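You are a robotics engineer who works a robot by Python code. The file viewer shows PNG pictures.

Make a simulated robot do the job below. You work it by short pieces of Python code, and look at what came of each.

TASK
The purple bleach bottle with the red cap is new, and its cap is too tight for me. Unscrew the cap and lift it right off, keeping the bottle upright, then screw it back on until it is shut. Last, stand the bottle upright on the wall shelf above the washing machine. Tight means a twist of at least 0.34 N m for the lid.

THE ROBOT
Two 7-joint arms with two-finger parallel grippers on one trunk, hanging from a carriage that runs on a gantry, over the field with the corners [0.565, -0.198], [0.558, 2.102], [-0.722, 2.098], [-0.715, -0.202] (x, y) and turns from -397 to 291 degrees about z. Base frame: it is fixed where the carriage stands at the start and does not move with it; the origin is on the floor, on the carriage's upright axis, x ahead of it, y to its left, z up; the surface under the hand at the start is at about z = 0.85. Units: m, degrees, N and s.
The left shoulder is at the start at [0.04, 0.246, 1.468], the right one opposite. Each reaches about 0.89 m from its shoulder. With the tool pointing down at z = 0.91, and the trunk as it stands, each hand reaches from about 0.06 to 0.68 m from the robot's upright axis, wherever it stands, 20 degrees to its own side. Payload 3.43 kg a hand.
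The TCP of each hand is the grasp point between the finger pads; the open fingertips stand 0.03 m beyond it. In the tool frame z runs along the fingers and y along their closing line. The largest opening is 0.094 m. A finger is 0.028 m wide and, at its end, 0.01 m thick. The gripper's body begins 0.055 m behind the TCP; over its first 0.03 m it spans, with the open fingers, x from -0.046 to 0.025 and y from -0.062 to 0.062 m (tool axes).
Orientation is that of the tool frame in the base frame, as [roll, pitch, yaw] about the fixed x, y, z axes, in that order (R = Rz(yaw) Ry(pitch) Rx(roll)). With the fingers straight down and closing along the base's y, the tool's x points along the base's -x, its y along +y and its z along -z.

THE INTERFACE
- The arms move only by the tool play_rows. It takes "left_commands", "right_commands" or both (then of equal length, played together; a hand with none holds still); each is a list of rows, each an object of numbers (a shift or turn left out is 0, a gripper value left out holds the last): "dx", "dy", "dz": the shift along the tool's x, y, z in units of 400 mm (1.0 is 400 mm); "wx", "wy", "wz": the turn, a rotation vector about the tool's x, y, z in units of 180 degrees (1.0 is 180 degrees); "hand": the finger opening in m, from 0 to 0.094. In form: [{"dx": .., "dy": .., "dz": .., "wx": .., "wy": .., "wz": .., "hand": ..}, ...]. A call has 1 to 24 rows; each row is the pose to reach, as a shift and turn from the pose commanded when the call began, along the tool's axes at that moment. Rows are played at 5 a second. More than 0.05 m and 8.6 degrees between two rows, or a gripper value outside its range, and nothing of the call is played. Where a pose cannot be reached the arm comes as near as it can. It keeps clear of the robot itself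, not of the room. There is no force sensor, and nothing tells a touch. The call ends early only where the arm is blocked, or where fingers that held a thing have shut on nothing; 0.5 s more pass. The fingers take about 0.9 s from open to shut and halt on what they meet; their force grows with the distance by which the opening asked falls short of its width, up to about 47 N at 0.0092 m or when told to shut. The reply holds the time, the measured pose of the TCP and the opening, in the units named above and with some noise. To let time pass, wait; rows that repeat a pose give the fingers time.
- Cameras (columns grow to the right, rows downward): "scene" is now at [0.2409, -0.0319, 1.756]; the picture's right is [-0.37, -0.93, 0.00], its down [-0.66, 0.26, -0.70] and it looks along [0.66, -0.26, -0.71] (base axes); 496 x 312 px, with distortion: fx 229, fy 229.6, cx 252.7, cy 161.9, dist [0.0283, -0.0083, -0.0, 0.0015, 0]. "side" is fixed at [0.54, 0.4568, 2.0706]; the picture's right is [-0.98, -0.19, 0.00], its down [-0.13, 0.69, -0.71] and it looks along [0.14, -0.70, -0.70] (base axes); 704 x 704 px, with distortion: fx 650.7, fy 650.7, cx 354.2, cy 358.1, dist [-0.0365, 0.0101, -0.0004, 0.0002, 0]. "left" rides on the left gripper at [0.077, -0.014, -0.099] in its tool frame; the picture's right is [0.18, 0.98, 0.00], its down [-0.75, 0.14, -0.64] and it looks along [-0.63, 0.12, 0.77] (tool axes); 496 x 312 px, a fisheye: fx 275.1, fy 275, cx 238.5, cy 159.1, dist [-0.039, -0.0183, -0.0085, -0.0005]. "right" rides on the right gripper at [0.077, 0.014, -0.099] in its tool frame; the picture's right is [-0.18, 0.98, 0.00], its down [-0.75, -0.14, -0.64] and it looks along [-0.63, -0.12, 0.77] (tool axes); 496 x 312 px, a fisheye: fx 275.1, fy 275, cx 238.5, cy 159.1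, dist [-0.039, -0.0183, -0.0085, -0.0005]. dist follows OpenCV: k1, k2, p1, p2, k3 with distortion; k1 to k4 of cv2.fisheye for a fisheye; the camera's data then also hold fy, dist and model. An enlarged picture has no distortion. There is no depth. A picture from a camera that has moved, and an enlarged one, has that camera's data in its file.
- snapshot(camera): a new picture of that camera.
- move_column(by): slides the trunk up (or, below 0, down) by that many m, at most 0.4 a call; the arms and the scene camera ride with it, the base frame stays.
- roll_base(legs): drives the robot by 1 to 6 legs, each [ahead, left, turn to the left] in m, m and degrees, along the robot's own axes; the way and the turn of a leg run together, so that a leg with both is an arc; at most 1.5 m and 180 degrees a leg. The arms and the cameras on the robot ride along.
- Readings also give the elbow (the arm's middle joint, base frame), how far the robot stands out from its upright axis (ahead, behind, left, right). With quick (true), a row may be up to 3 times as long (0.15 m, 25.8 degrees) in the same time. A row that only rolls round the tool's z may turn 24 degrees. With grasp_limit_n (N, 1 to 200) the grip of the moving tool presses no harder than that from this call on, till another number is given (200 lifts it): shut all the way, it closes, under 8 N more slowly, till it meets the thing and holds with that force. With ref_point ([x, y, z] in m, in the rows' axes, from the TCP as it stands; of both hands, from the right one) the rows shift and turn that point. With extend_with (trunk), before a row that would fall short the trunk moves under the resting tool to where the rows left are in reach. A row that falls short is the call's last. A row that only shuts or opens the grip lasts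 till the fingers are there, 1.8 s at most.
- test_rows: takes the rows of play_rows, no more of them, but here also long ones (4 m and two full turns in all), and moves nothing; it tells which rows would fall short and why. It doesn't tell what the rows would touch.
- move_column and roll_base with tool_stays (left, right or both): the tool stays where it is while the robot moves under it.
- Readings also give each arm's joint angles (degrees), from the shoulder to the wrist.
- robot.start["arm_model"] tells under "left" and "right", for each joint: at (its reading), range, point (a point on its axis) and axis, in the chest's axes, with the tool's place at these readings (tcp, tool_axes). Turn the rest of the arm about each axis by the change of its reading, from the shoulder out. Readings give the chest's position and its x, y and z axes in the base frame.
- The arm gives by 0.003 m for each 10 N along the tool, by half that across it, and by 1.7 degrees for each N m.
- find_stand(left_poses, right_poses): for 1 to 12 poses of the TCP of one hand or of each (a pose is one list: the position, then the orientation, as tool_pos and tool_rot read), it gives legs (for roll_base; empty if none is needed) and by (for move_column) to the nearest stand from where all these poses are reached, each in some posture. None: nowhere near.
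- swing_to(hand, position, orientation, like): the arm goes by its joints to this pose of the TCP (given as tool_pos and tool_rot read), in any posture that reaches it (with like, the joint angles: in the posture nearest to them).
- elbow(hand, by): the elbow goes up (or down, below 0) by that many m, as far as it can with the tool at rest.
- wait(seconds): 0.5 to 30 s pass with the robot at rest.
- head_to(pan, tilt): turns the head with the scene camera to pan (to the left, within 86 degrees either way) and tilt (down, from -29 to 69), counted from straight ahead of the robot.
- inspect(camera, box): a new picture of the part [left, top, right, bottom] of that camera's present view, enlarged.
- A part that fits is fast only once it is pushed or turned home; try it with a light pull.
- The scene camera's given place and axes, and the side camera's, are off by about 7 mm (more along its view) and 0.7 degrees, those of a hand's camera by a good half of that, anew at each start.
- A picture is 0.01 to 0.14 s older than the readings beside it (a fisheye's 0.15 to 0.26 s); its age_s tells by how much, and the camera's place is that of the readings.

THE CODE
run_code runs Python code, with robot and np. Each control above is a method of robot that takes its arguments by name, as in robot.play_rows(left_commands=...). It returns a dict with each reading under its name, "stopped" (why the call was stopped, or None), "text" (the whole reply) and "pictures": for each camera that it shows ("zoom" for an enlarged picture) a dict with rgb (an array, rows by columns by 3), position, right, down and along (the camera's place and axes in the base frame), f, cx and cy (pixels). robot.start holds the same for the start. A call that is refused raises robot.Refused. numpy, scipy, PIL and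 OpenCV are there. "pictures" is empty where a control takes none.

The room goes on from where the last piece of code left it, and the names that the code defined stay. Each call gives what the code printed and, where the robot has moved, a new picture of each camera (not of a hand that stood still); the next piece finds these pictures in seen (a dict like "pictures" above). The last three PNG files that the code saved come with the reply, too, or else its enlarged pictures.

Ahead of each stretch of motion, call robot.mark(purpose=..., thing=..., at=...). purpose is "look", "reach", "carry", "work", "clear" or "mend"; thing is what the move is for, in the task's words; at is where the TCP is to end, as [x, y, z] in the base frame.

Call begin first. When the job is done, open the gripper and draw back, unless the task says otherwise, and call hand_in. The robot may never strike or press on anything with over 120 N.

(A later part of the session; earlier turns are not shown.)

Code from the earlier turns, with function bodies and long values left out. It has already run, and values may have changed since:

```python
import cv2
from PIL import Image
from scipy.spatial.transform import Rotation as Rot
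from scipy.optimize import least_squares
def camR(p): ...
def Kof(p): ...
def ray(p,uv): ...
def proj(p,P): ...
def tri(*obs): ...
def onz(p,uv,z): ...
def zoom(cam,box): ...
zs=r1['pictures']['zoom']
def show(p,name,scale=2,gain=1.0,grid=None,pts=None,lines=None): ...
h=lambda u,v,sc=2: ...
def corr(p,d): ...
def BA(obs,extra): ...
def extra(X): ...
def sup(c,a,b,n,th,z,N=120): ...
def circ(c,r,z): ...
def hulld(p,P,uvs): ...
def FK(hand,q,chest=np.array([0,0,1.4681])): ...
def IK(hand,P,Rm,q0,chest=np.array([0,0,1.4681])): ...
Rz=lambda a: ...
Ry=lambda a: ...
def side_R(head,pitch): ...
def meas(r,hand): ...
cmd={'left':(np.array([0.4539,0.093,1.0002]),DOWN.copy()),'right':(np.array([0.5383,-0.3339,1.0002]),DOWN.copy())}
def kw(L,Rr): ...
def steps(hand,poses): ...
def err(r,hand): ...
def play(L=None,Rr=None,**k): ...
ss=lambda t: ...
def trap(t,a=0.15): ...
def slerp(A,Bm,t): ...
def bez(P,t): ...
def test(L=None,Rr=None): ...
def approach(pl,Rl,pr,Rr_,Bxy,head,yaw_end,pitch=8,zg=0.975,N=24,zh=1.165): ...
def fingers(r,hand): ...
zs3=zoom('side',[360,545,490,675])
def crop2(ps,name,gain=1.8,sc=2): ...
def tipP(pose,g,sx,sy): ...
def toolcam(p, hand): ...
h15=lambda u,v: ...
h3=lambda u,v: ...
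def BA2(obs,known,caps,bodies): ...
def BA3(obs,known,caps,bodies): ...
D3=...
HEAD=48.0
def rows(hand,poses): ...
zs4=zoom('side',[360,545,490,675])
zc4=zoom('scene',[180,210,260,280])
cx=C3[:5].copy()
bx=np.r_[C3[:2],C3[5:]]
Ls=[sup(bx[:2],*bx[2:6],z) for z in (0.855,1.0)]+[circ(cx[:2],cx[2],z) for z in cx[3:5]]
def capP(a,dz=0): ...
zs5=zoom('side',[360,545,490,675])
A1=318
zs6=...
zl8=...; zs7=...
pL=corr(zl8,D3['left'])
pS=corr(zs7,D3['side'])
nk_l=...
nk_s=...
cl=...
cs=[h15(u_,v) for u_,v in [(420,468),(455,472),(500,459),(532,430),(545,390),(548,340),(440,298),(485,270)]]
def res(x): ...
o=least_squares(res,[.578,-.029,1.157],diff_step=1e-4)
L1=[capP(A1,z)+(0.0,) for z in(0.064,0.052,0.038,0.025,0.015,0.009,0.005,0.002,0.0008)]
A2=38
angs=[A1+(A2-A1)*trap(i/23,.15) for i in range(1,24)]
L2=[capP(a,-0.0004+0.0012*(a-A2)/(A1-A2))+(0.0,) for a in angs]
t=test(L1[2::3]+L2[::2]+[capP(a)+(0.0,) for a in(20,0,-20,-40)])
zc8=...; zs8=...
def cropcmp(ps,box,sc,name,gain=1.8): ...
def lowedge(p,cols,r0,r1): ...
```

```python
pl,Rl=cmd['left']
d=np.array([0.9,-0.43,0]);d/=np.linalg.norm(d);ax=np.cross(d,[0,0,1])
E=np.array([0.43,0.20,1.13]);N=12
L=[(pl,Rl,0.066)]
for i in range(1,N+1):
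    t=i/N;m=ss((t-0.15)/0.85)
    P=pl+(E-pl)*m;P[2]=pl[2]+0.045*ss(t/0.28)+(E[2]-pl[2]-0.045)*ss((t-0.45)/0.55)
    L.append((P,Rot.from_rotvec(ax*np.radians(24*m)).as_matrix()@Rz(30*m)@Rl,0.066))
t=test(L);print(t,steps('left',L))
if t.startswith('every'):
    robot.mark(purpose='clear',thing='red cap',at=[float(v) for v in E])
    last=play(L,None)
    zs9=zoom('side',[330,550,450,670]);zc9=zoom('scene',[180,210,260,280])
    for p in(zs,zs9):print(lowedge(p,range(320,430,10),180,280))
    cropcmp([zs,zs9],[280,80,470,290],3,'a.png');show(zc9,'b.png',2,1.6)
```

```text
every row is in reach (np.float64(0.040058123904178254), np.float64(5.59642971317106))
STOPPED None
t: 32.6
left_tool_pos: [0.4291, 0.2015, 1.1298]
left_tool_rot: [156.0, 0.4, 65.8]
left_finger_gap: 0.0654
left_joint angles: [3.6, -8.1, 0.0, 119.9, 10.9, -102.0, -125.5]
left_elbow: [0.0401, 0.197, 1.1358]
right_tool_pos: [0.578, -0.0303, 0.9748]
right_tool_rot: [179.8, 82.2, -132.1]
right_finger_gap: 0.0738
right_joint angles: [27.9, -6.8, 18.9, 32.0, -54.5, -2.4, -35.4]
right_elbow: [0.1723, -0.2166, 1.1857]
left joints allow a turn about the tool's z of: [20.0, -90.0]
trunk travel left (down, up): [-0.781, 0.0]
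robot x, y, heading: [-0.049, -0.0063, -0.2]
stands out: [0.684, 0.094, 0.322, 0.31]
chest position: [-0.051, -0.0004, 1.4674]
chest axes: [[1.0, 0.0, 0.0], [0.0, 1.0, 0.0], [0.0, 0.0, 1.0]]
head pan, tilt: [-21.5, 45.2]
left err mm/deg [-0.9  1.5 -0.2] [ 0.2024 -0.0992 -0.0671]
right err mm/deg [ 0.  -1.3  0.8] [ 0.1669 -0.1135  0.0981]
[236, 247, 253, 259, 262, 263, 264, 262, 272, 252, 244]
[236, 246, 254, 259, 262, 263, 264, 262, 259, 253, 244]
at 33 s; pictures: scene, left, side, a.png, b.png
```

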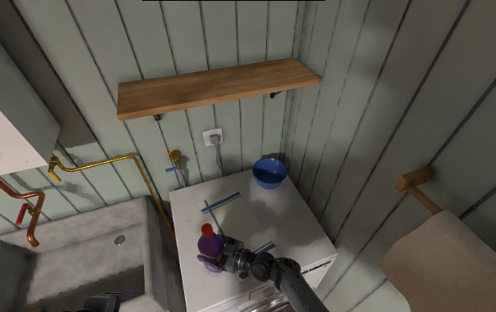

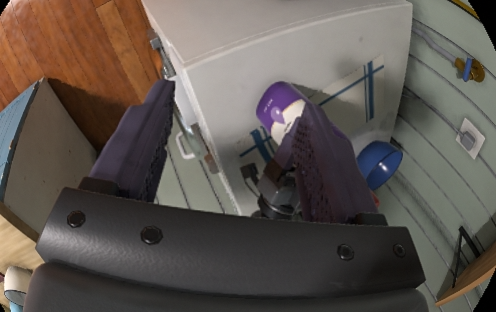

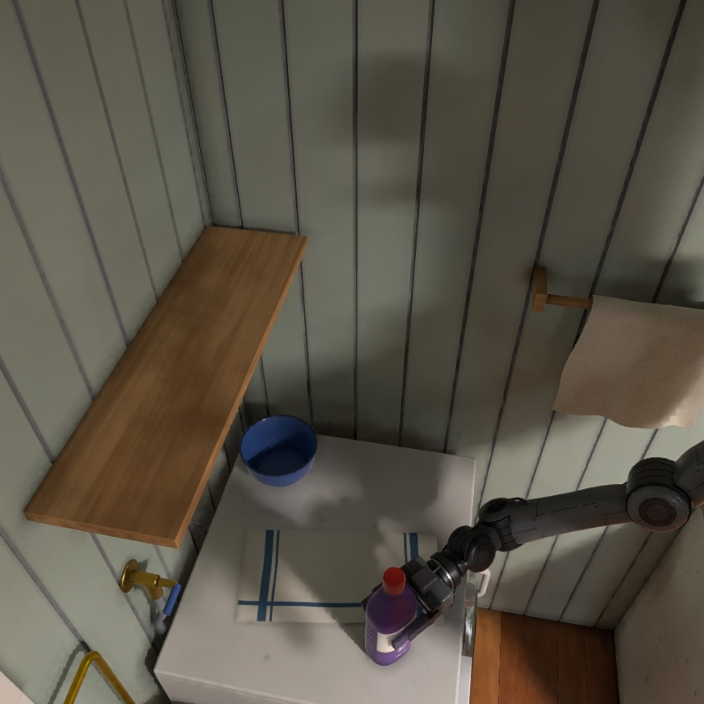

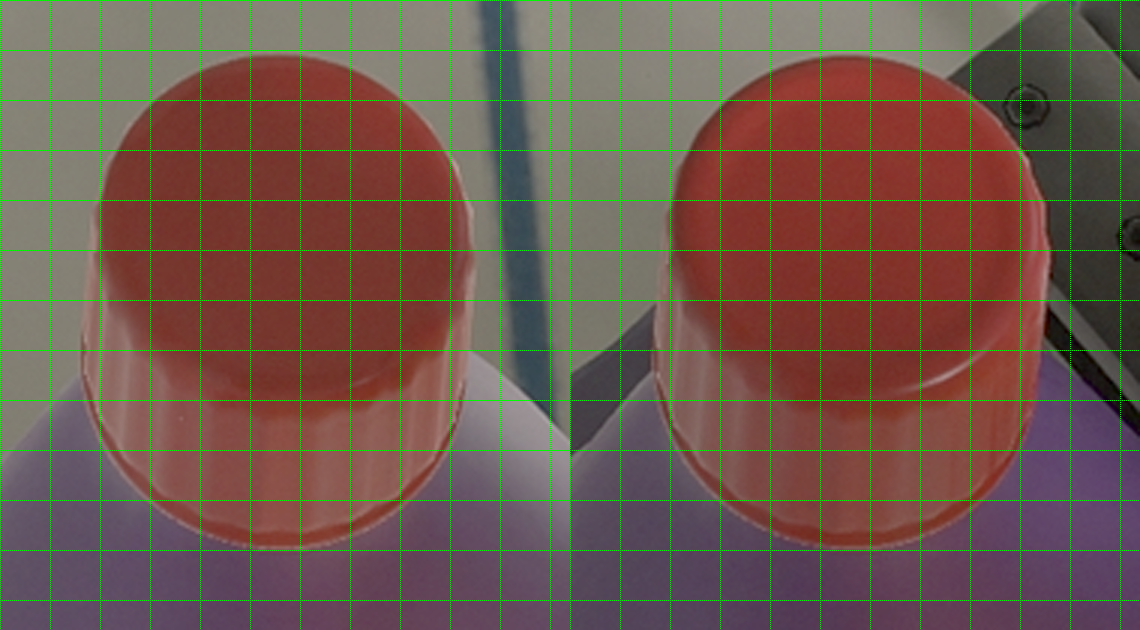

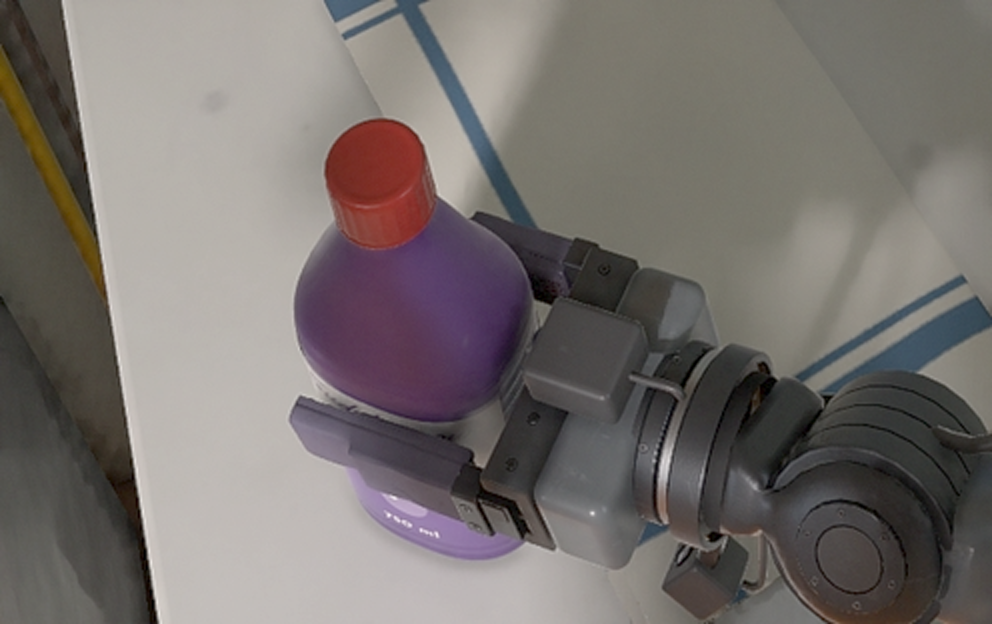

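```python
pr=cmd['right'][0];H2=12;E=np.array([0.69,-0.165,1.568]);N=19
Rp=[(bez([pr,pr+[0,0,0.2],[0.63,-0.155,1.50],E],trap(i/N,.22)),side_R(HEAD+(H2-HEAD)*ss((i/N-0.1)/0.9),8),0.0) for i in range(1,N+1)]
R2=side_R(H2,8)
t=test(None,Rp+[([0.758,-0.15,1.55],R2,0.0),([0.758,-0.15,1.52],R2,0.0),([0.58,-0.19,1.53],R2,0.0)]);print(t,steps('right',Rp))
if t.startswith('every') and steps('right',Rp)[0]<0.05:
    robot.mark(purpose='carry',thing='purple bleach bottle',at=[0.918,-0.15,1.524])
    last=play(None,Rp)
```

```text
every row is in reach (np.float64(0.05061212774008921), np.float64(3.154186893313106))
at 33 s; pictures: scene, side
```

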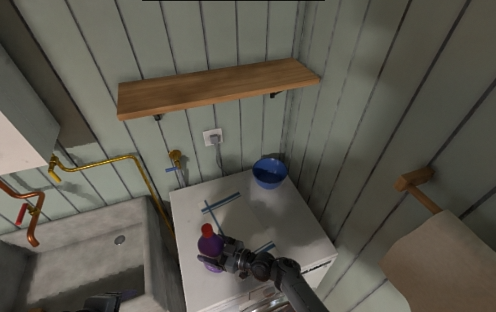

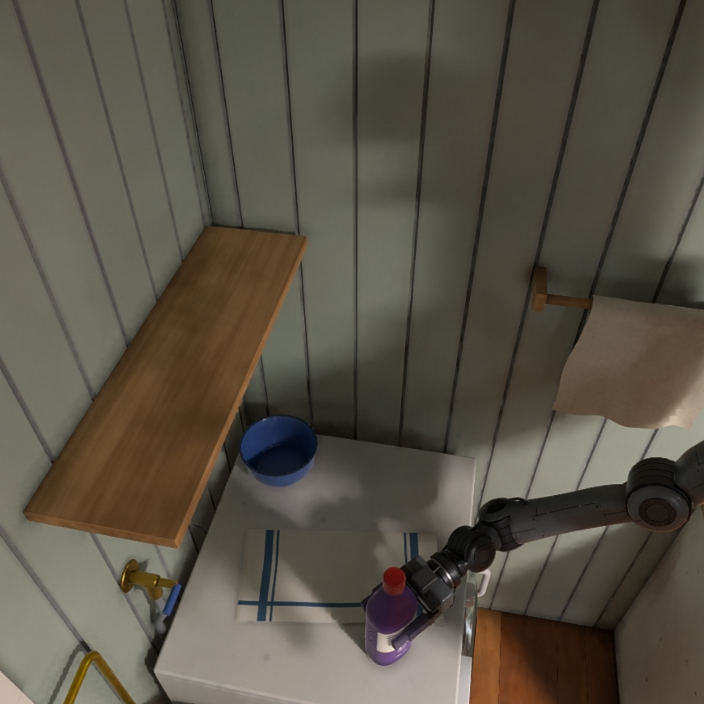

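```python
N=22
Rp=[(bez([pr,pr+[0,0,0.2],[0.63,-0.155,1.50],E],trap(i/N,.22)),side_R(HEAD+(H2-HEAD)*ss((i/N-0.1)/0.9),8),0.0) for i in range(1,N+1)]
robot.mark(purpose='carry',thing='purple bleach bottle',at=[0.918,-0.15,1.524])
last=play(None,Rp)
p,Rm=meas(last,'right')
def botlines(p,head):
    c=p[:2]+np.array([0,0.001]);dz=p[2]-0.9748
    return [sup(c,*bx[2:5],np.radians(head),0.856+dz),circ(c,cx[2],cx[3]+dz),circ(c,cx[2],cx[4]+dz)]
BLn=botlines(p,H2)
def autozoom(cam,P,m=15):
    q=proj(corr(last['pictures'][cam] if cam in last['pictures'] else robot.snapshot(camera=cam)['pictures'][cam],D3[cam]),P);W,H_=(704,704) if cam=='side' else (496,312)
    b=[max(0,int(q[:,0].min()-m)),max(0,int(q[:,1].min()-m)),min(W,int(q[:,0].max()+m)),min(H_,int(q[:,1].max()+m))]
    return corr(zoom(cam,b),D3[cam])
show(autozoom('side',np.vstack(BLn)),'a.png',1,1.6,lines=BLn);show(autozoom('scene',np.vstack(BLn)),'b.png',2,1.6,lines=BLn)
```

```text
STOPPED stopped in row 8 (right hand): the held thing left the tool; the commanded pose is now the measured one
t: 35.6
left_tool_pos: [0.4294, 0.2015, 1.13]
left_tool_rot: [156.1, 0.4, 65.8]
left_finger_gap: 0.0654
left_joint angles: [3.6, -8.0, 0.0, 119.9, 10.9, -102.1, -125.4]
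left_elbow: [0.0398, 0.1992, 1.1349]
right_tool_pos: [0.59, -0.0567, 1.1758]
right_tool_rot: [178.8, 82.0, -139.7]
right_finger_gap: 0.052
right_joint angles: [15.8, -1.8, 0.3, 87.8, -43.6, -19.2, 8.2]
right_elbow: [0.1105, -0.2334, 1.1482]
right joints allow a turn about the tool's z of: [40.0, -260.0]
trunk travel left (down, up): [-0.781, 0.0]
robot x, y, heading: [-0.049, -0.0063, -0.2]
stands out: [0.688, 0.094, 0.322, 0.305]
chest position: [-0.0509, -0.0004, 1.4674]
chest axes: [[1.0, 0.0, 0.0001], [0.0, 1.0, 0.0], [-0.0001, 0.0, 1.0]]
head pan, tilt: [-21.5, 45.2]
stopped in row 8 (right hand): the held thing left the tool; the commanded pose is now the measured one
left err mm/deg [-0.6  1.5  0. ] [ 0.2433 -0.008  -0.068 ]
right err mm/deg [-100.   108.3 -392.2] [ 0.1516  0.0744 29.4883]
at 37 s; pictures: scene, right, side, a.png, b.png
```

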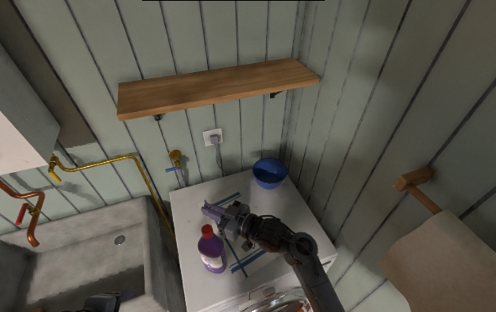

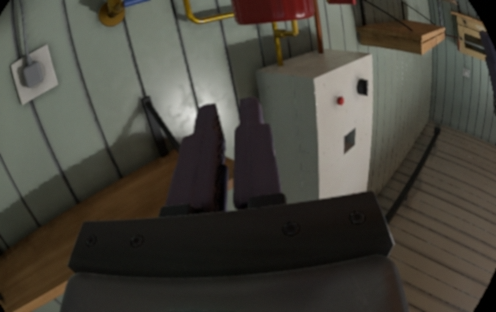

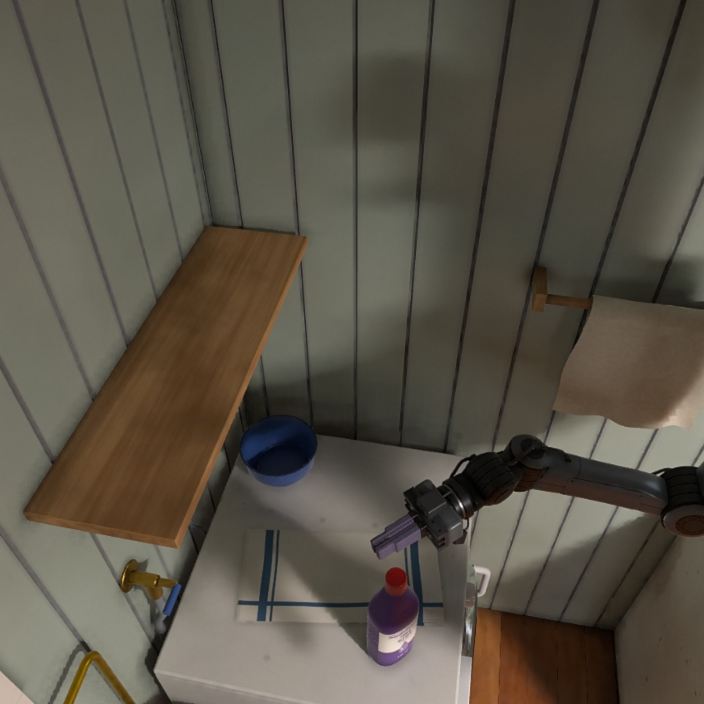

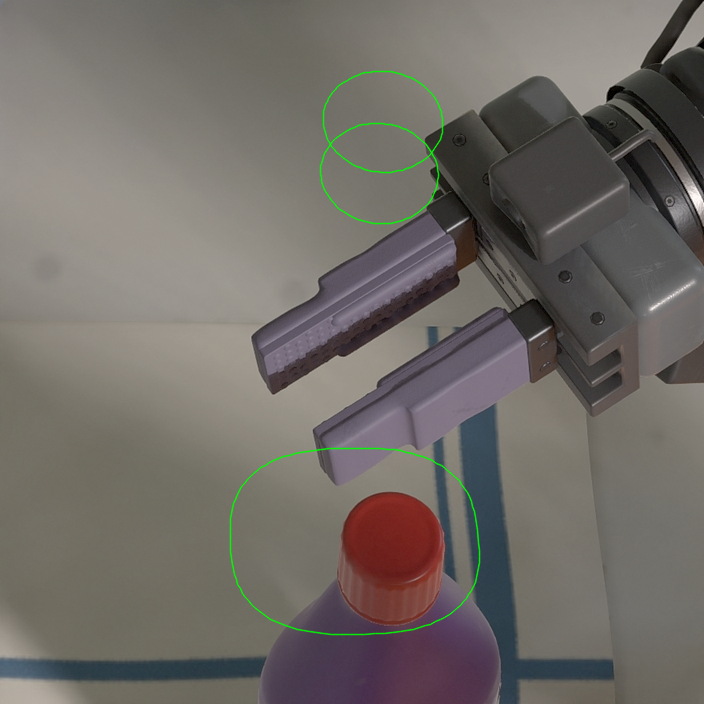

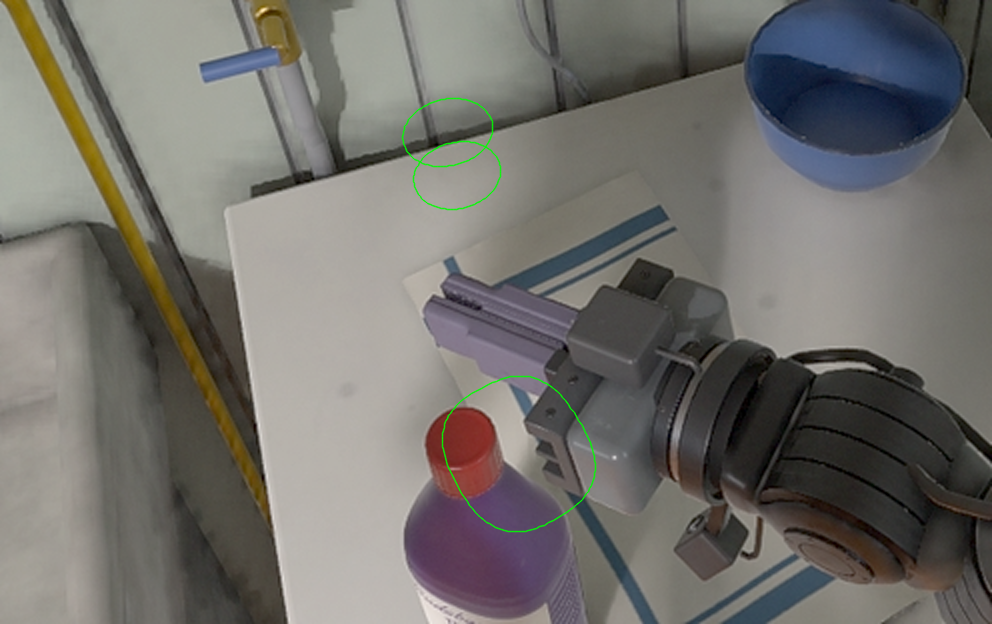

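```python
slip=last;print({k:v['age_s'] for k,v in slip['pictures'].items()})
cmd['right']=meas(slip,'right')
zs10=zoom('side',[330,550,450,670]);zc10=zoom('scene',[180,210,260,280]);zs11=zoom('side',[330,550,450,670])
print(np.abs(zs10['rgb'].astype(int)-zs11['rgb']).mean())
Ls=[sup(bx[:2],*bx[2:6],z) for z in (0.856,)]+[circ(cx[:2],cx[2],z) for z in cx[3:5]]
show(corr(zs11,D3['side']),'a.png',1.5,1.6,lines=Ls);show(corr(zc10,D3['scene']),'b.png',3,1.6,lines=Ls)
ims=[]
for k,box in(('side',[330,480,480,680]),('scene',[180,190,255,290])):
    for src in(slip['pictures'],seen):
        if k in src: ims.append(cv2.resize(src[k]['rgb'][box[1]:box[3],box[0]:box[2]],(375,500),interpolation=cv2.INTER_CUBIC))
top=np.hstack(ims);bot=np.hstack([src['right']['rgb'] for src in(slip['pictures'],seen) if 'right' in src])
W=max(top.shape[1],bot.shape[1]);pad=lambda a:np.pad(a,((0,0),(0,W-a.shape[1]),(0,0)))
Image.fromarray(np.vstack([pad(top),pad(bot)])).save('c.png')
```

```text
{}
0.7997038029442148
at 37 s; pictures: a.png, b.png, c.png
```

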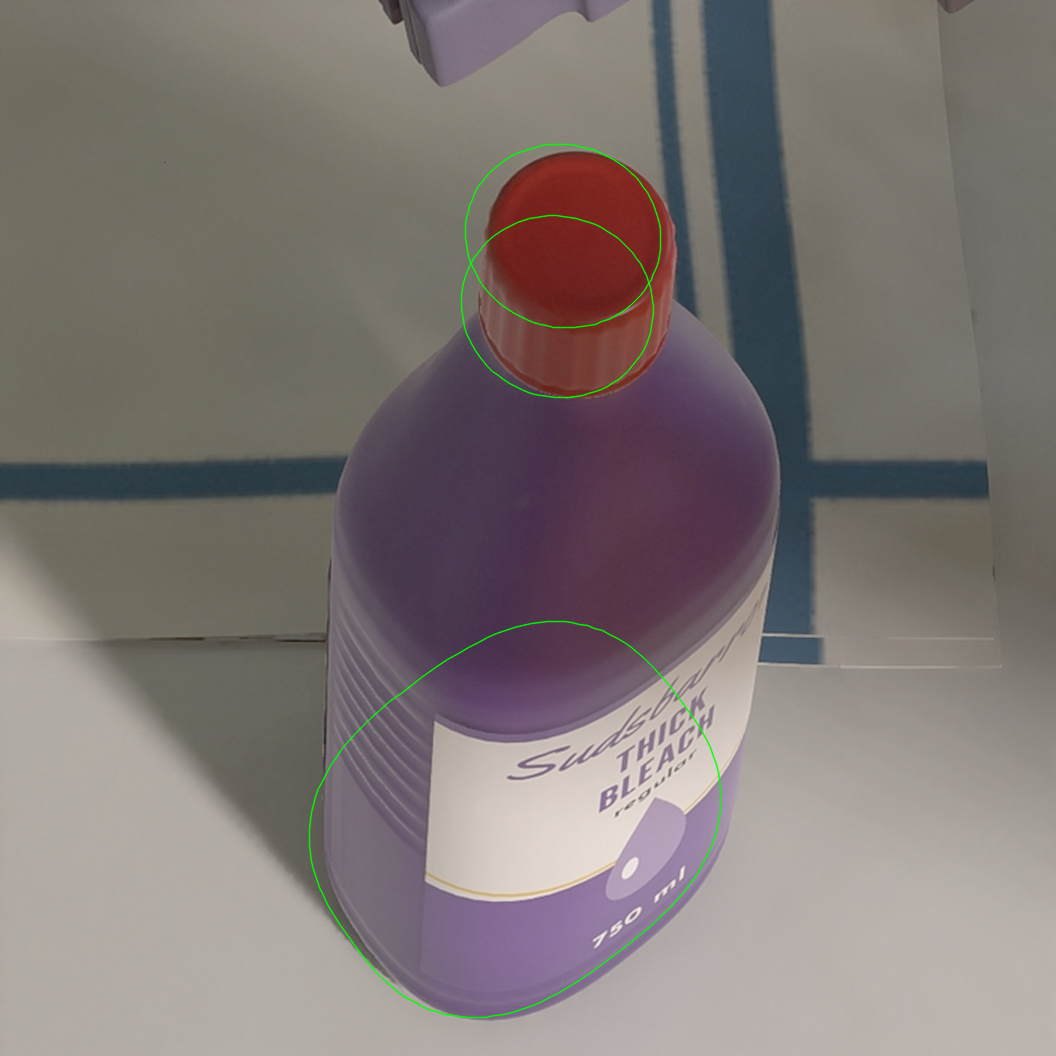

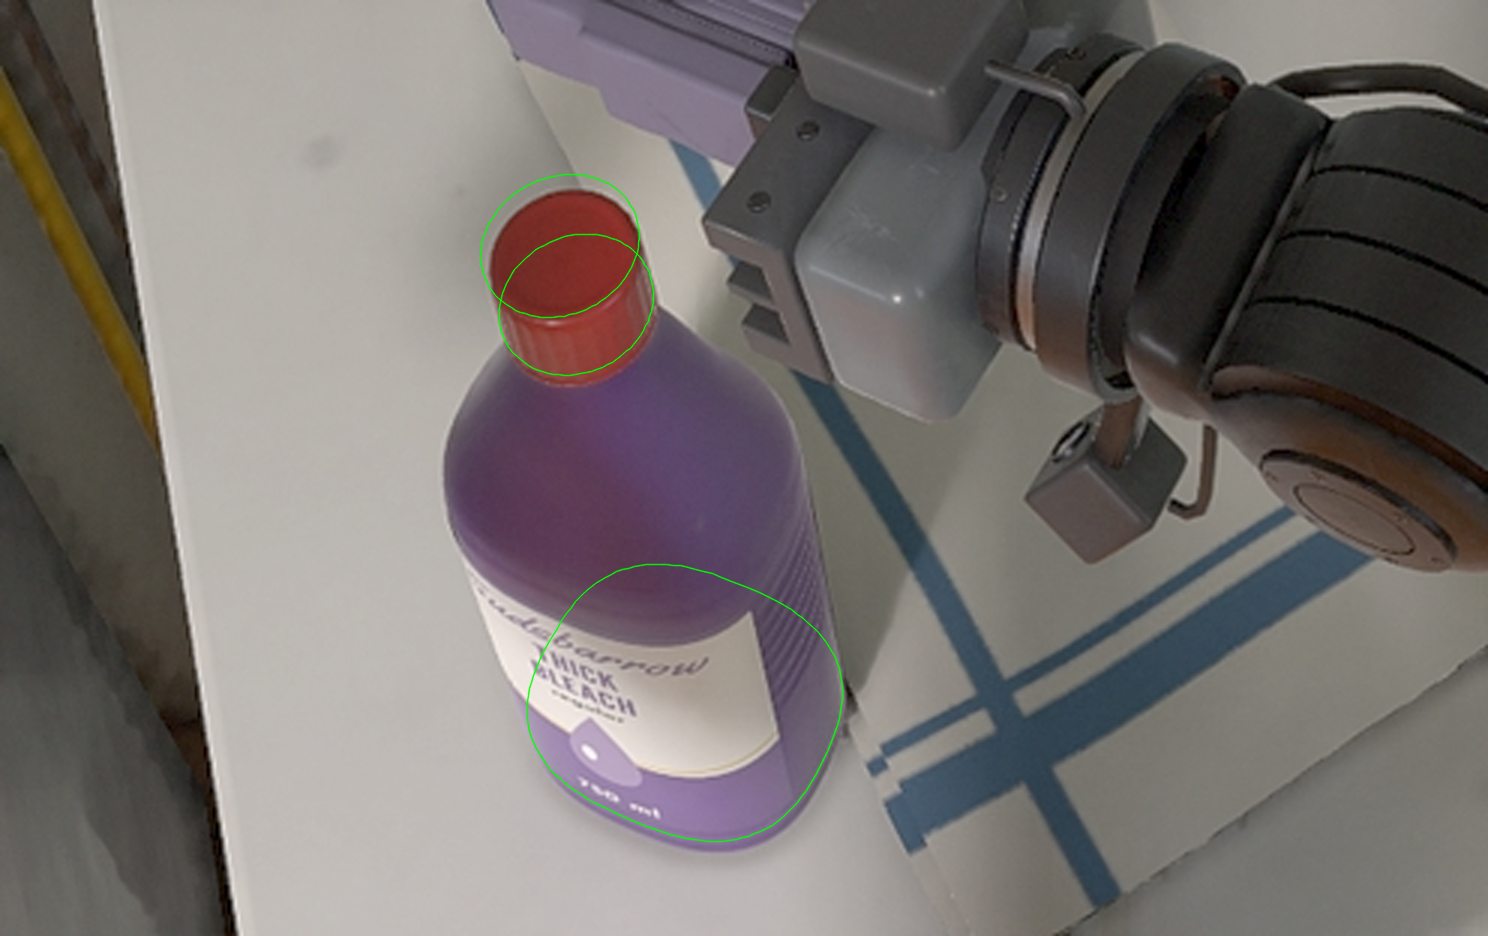

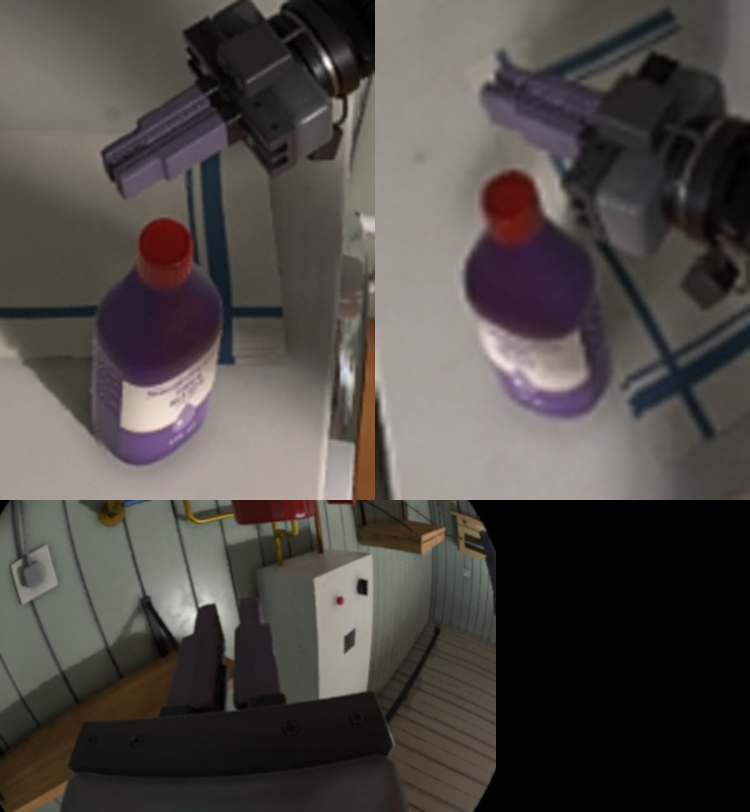

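```python
zr3=zoom('right',[150,80,310,225]);zs12=zoom('side',[360,490,450,570])
show(zr3,'a.png',2,2.0);show(zs12,'b.png',1.5,1.6)
cropcmp([zs4,zs9],[0,250,560,650],1.3,'c.png',1.5)
```

```text
at 37 s; pictures: a.png, b.png, c.png
```

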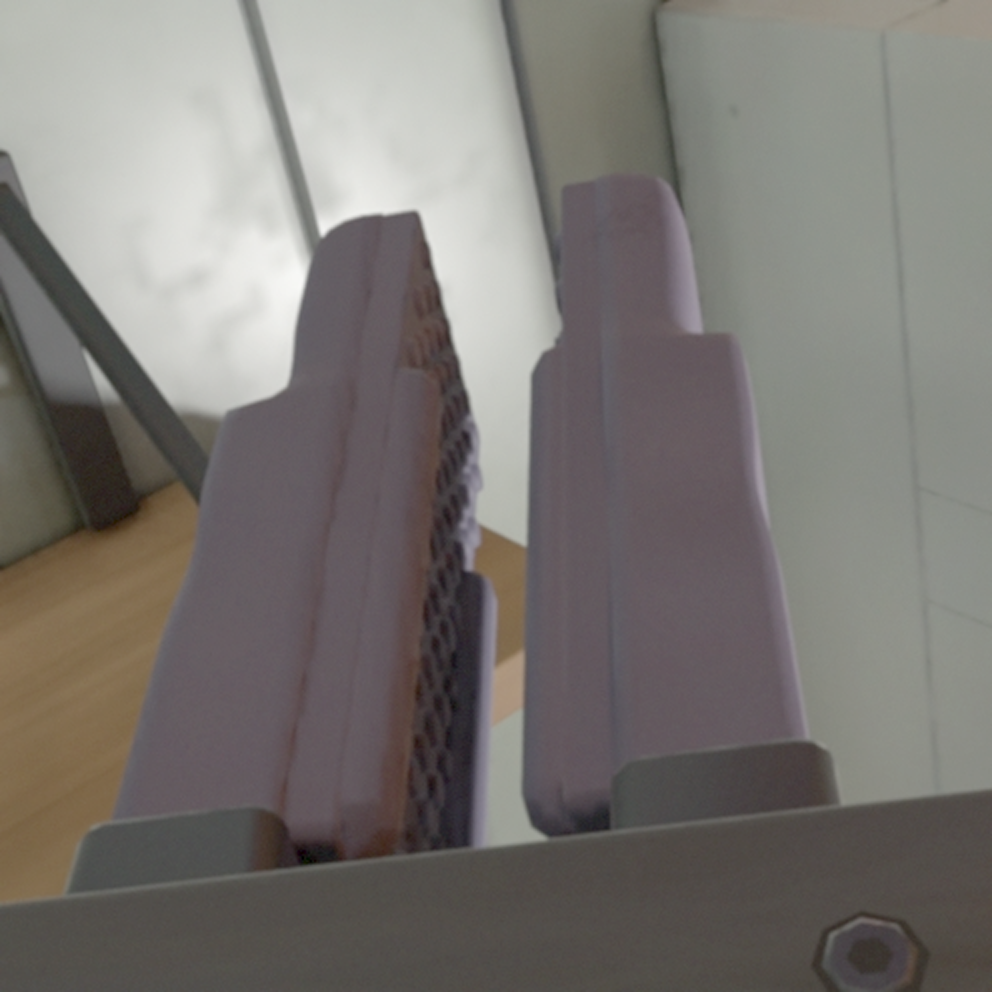

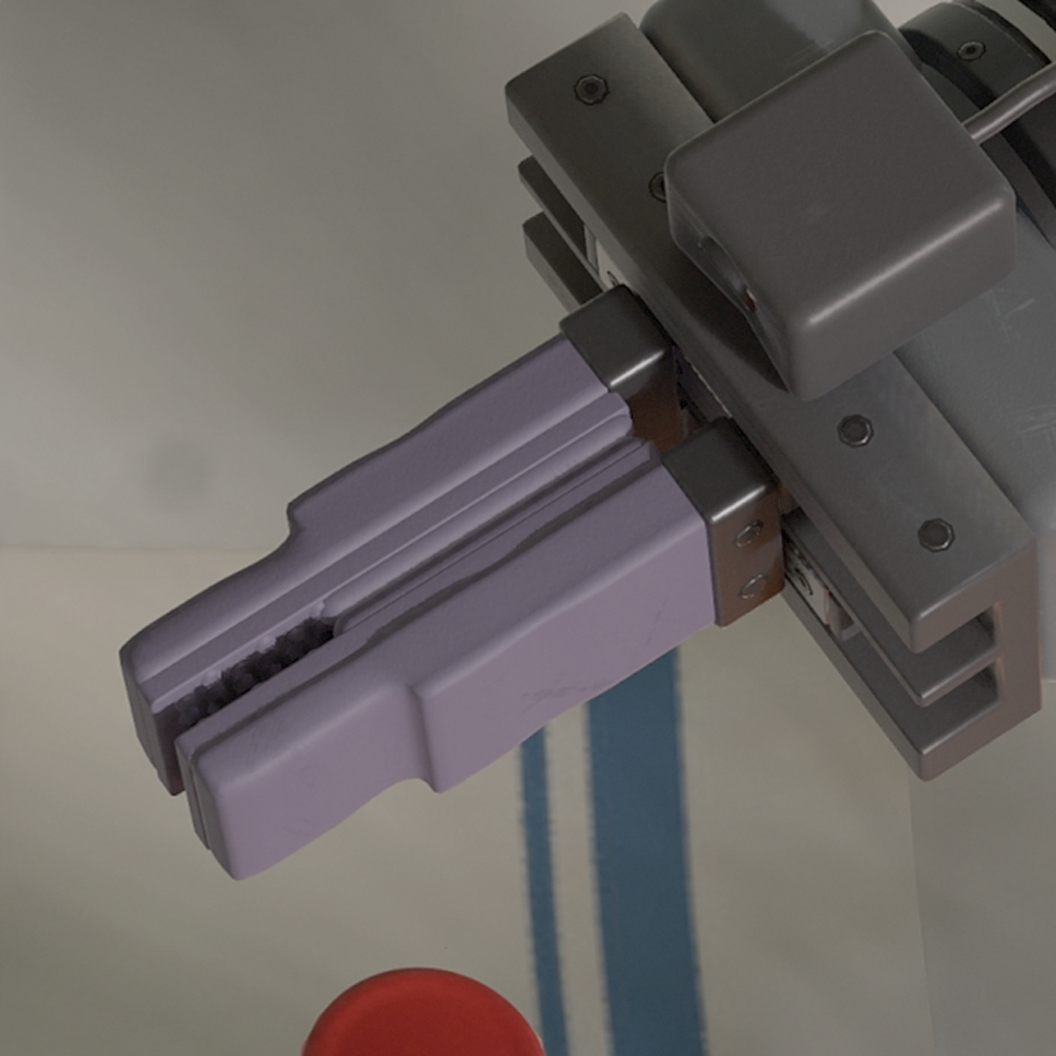

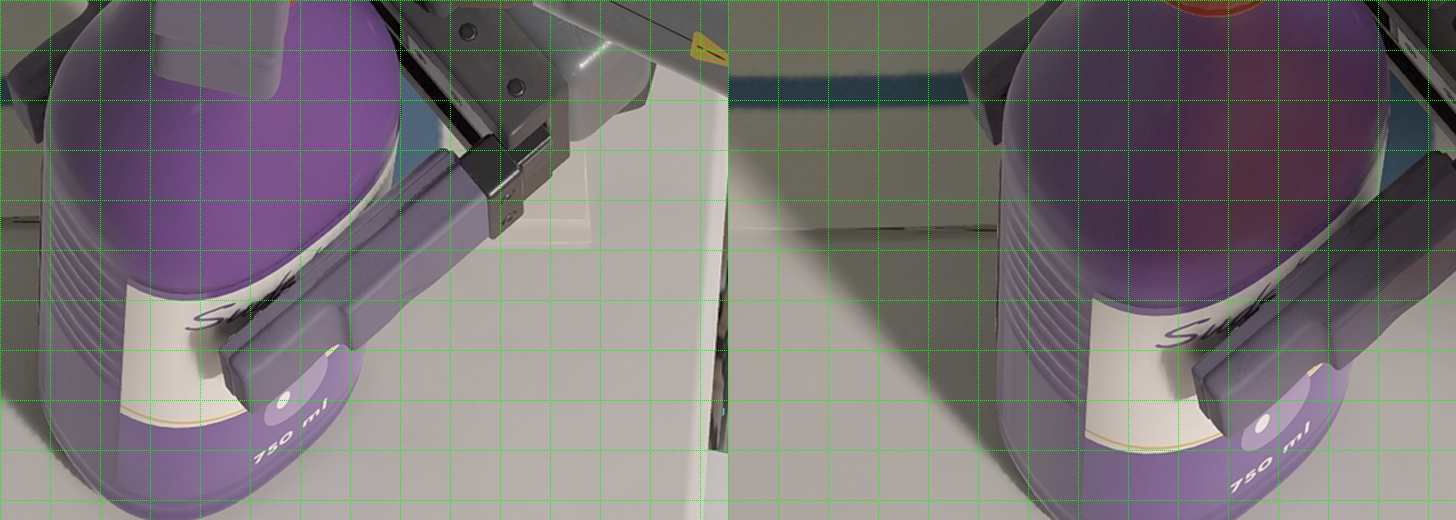

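```python
def redsil(p,box):
    im=p['rgb'].astype(float);f=((im[...,0]-im[...,2])/(im.sum(2)+1)>0.14)&(im[...,0]>1.35*im[...,1])
    m=np.zeros(f.shape,np.uint8);m[box[1]:box[3],box[0]:box[2]]=f[box[1]:box[3],box[0]:box[2]]
    m=cv2.morphologyEx(m,cv2.MORPH_OPEN,np.ones((3,3),np.uint8))
    c=max(cv2.findContours(m,cv2.RETR_EXTERNAL,cv2.CHAIN_APPROX_NONE)[0],key=cv2.contourArea)
    return cv2.convexHull(c)[:,0].astype(float)
def fitcap(views,x0):
    def res(x):
        P=np.r_[circ(x[:2],x[3]-0.0015,x[2]),circ(x[:2],x[3],x[2]-0.003),circ(x[:2],x[3],x[2]-0.0273)]
        return np.concatenate([hulld(p,P,uv) for p,uv in views])
    o=least_squares(res,np.r_[x0,0.0175],diff_step=1e-4,loss='soft_l1');return o.x,np.abs(o.fun).mean()
pS=corr(zs11,D3['side']);pC=corr(zc10,D3['scene'])
c_new=fitcap([(pS,redsil(pS,[300,80,470,270])),(pC,redsil(pC,[150,50,230,132]))],[.575,-.029,1.114]);print(c_new)
dt=tri((pS,h15(654,797)),(pC,h3(593,717)))[0];print('drop',dt,np.degrees(np.arctan2(*(dt[:2]-c_new[0][:2])[::-1]))-90)
B=c_new[0][:2];HEAD=50.5;RG=side_R(HEAD,8);u=np.array([np.cos(np.radians(HEAD)),np.sin(np.radians(HEAD)),0]);PG=np.r_[B,0.970]-0.002*u
pr,Rr0=cmd['right'];N=17;v=np.array([-u[1],u[0],0]);d0=pr-PG
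Rp=[]
for i in range(1,N+1):
    t=i/N
    al=(d0@u)+(-0.03-d0@u)*ss(t/0.45)+0.03*ss((t-0.62)/0.38)
    Rp.append((PG+u*al+v*(d0@v)*(1-ss(t/0.35))+[0,0,d0[2]*(1-ss((t-0.2)/0.75))],slerp(Rr0,RG,ss(t/0.4)),0.094))
t=test(None,Rp);print(t,steps('right',Rp),B,PG)
if t.startswith('every') and np.linalg.norm(B-[0.575,-0.029])<0.003:
    robot.mark(purpose='mend',thing='purple bleach bottle',at=[float(x) for x in PG])
    last=play(None,Rp+[(PG,RG,0.0)],grasp_limit_n=200);g1=last
    za1=zoom('side',[345,555,465,675]);zb1=zoom('right',[100,0,380,210])
    if last['stopped'] is None and 0.06<last['right_finger_gap']<0.08:
        last=play(None,[(PG-[0,0,0.002],RG,None),(PG-[0,0,0.0035],RG,None)])
    za2=zoom('side',[345,555,465,675]);zb2=zoom('right',[100,0,380,210])
    cropcmp([za1,za2],[50,250,550,680],1.5,'a.png',1.5);cropcmp([zb1,zb2],[0,0,496,450],1.5,'b.png',1.6)
```

```text
(array([ 0.5747, -0.0292,  1.1146,  0.0178]), np.float64(0.5326043205586305))
drop [ 0.5487 -0.0058  0.9344] 47.955045774317256
every row is in reach (np.float64(0.024117064839315194), np.float64(1.9721582012651293)) [ 0.5747 -0.0292] [ 0.5734 -0.0308  0.97  ]
STOPPED None
t: 41.9
left_tool_pos: [0.4294, 0.2015, 1.1299]
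left_tool_rot: [156.1, 0.4, 65.8]
left_finger_gap: 0.0654
left_joint angles: [3.6, -8.0, 0.0, 119.9, 10.9, -102.1, -125.4]
left_elbow: [0.0398, 0.1992, 1.1349]
right_tool_pos: [0.574, -0.0306, 0.9703]
right_tool_rot: [179.1, 82.0, -130.0]
right_finger_gap: 0.0737
right_joint angles: [27.8, 1.9, -10.2, 35.7, -45.1, 16.0, -14.0]
right_elbow: [0.1758, -0.252, 1.1795]
right joints allow a turn about the tool's z of: [240.0, -280.0]
trunk travel left (down, up): [-0.781, 0.0]
robot x, y, heading: [-0.049, -0.0063, -0.2]
stands out: [0.68, 0.094, 0.322, 0.31]
chest position: [-0.051, -0.0004, 1.4674]
chest axes: [[1.0, 0.0, 0.0], [0.0, 1.0, 0.0], [0.0, 0.0, 1.0]]
head pan, tilt: [-21.5, 45.2]
left err mm/deg [-0.6  1.5 -0.1] [ 0.2433 -0.008  -0.068 ]
right err mm/deg [0.5758 0.1672 0.3   ] [0.0801 0.0963 0.3912]
STOPPED None
t: 42.5
left_tool_pos: [0.4307, 0.2028, 1.1306]
left_tool_rot: [156.0, 0.5, 65.9]
left_finger_gap: 0.0654
left_joint angles: [3.6, -8.0, 0.0, 119.8, 10.9, -102.0, -125.4]
left_elbow: [0.0429, 0.1995, 1.1354]
right_tool_pos: [0.5744, -0.0305, 0.9699]
right_tool_rot: [179.0, 82.0, -130.0]
right_finger_gap: 0.0737
right_joint angles: [28.3, 1.9, -10.4, 35.0, -45.1, 16.4, -14.1]
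right_elbow: [0.1809, -0.2523, 1.1855]
right joints allow a turn about the tool's z of: [250.0, -280.0]
trunk travel left (down, up): [-0.781, 0.0]
robot x, y, heading: [-0.049, -0.0063, -0.2]
stands out: [0.681, 0.094, 0.322, 0.31]
chest position: [-0.0508, -0.0005, 1.4676]
chest axes: [[1.0, 0.0, 0.0003], [0.0, 1.0, -0.0001], [-0.0003, 0.0001, 1.0]]
head pan, tilt: [-21.5, 45.2]
left err mm/deg [0.7 2.8 0.6] [ 0.1112 -0.0582  0.0329]
right err mm/deg [0.9758 0.2672 3.4   ] [0.089  0.107  0.4903]
at 43 s; pictures: scene, right, side, a.png, b.png
```

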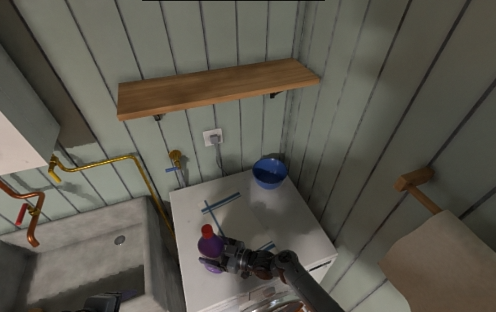

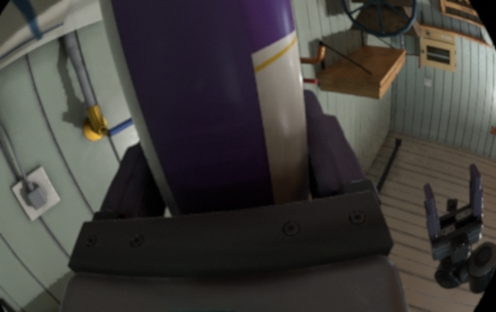

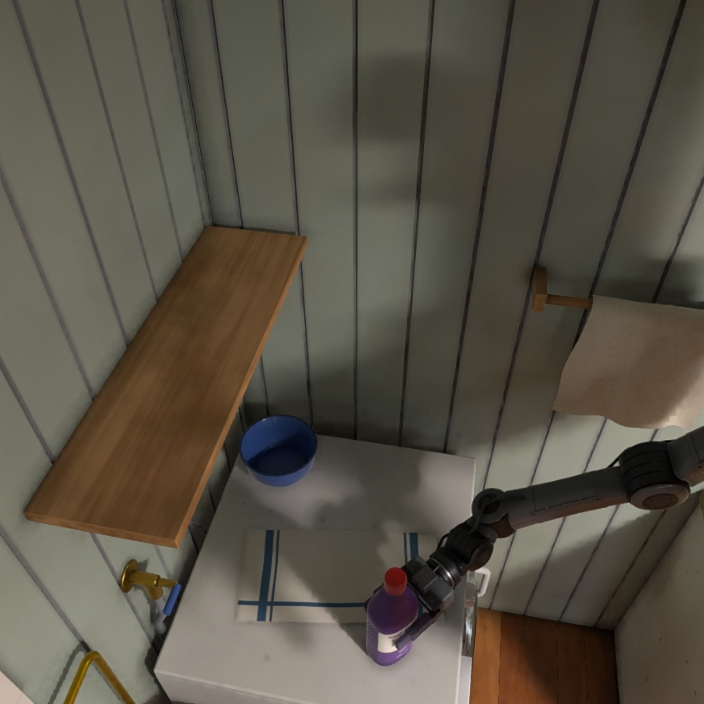

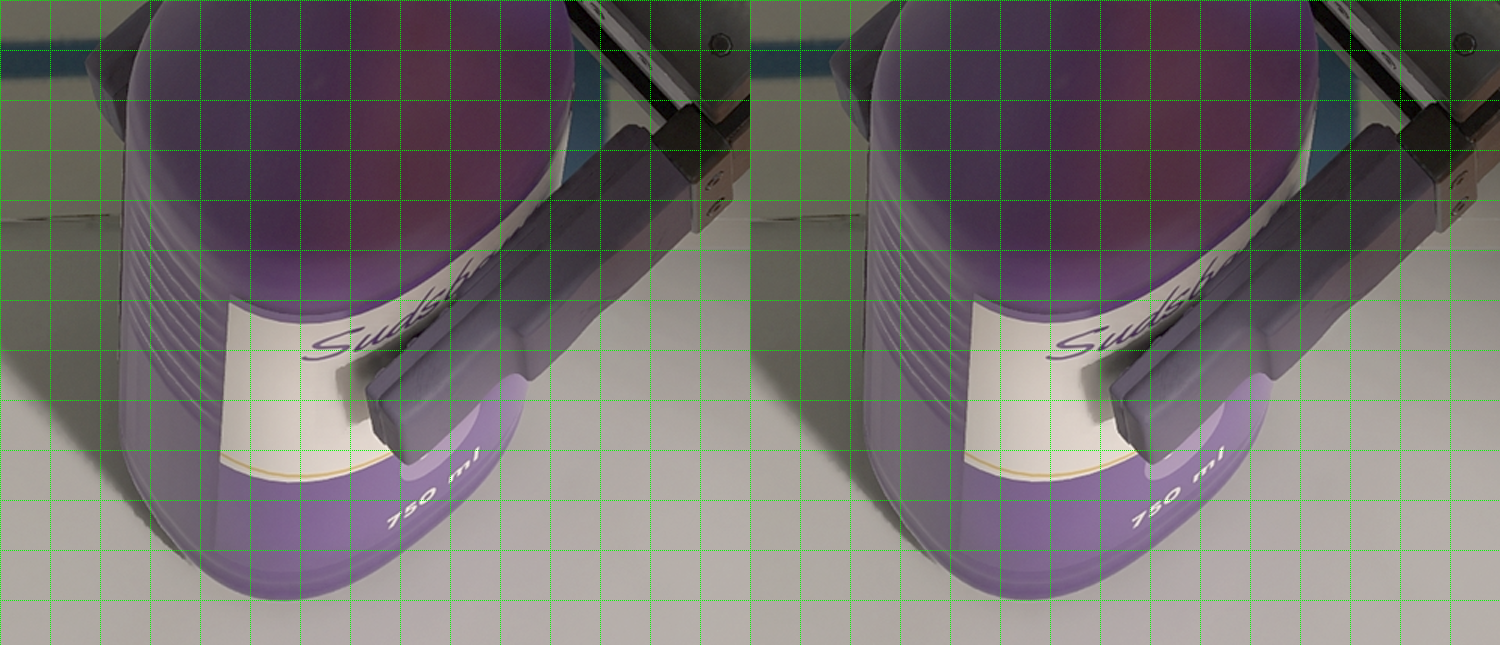

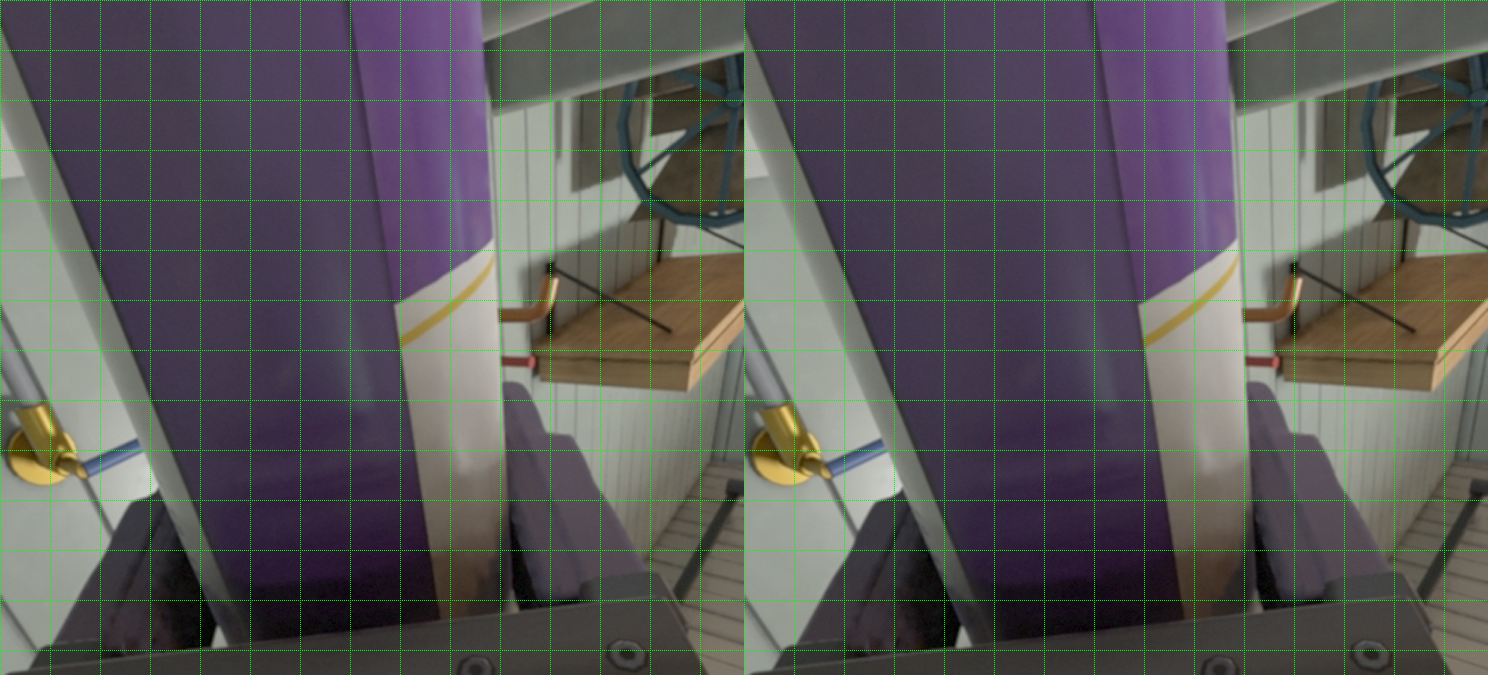

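```python
robot.mark(purpose='carry',thing='purple bleach bottle',at=[0.918,-0.15,1.52])
last=play(None,[(PG+[0,0,z],RG,None) for z in(0.0,0.005,0.012,0.020,0.027,0.032)])
if last['stopped']: cmd['right']=meas(last,'right')
za3=zoom('side',[345,555,465,675]);zb3=zoom('right',[100,0,380,210])
cropcmp([za2,za3],[50,250,550,680],1.5,'a.png',1.5);cropcmp([zb2,zb3],[0,0,496,450],1.5,'b.png',1.6)
```

```text
STOPPED None
t: 44.2
left_tool_pos: [0.4298, 0.2018, 1.1298]
left_tool_rot: [156.1, 0.4, 65.8]
left_finger_gap: 0.0654
left_joint angles: [3.6, -8.0, 0.0, 119.8, 10.9, -102.1, -125.4]
left_elbow: [0.0418, 0.1993, 1.1379]
right_tool_pos: [0.5721, -0.031, 1.001]
right_tool_rot: [179.0, 81.9, -130.2]
right_finger_gap: 0.0736
right_joint angles: [22.5, 0.9, -4.6, 49.3, -47.1, 6.4, -11.5]
right_elbow: [0.1476, -0.2474, 1.1685]
right joints allow a turn about the tool's z of: [160.0, -270.0]
trunk travel left (down, up): [-0.781, 0.0]
robot x, y, heading: [-0.049, -0.0063, -0.2]
stands out: [0.679, 0.094, 0.322, 0.306]
chest position: [-0.0512, -0.0004, 1.4676]
chest axes: [[1.0, 0.0, -0.0004], [0.0, 1.0, 0.0], [0.0004, 0.0, 1.0]]
head pan, tilt: [-21.5, 45.2]
left err mm/deg [-0.2  1.8 -0.2] [ 0.2433 -0.008  -0.068 ]
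right err mm/deg [-1.3242 -0.2328 -1.    ] [0.013  0.1716 0.2901]
at 44 s; pictures: scene, right, side, a.png, b.png
```

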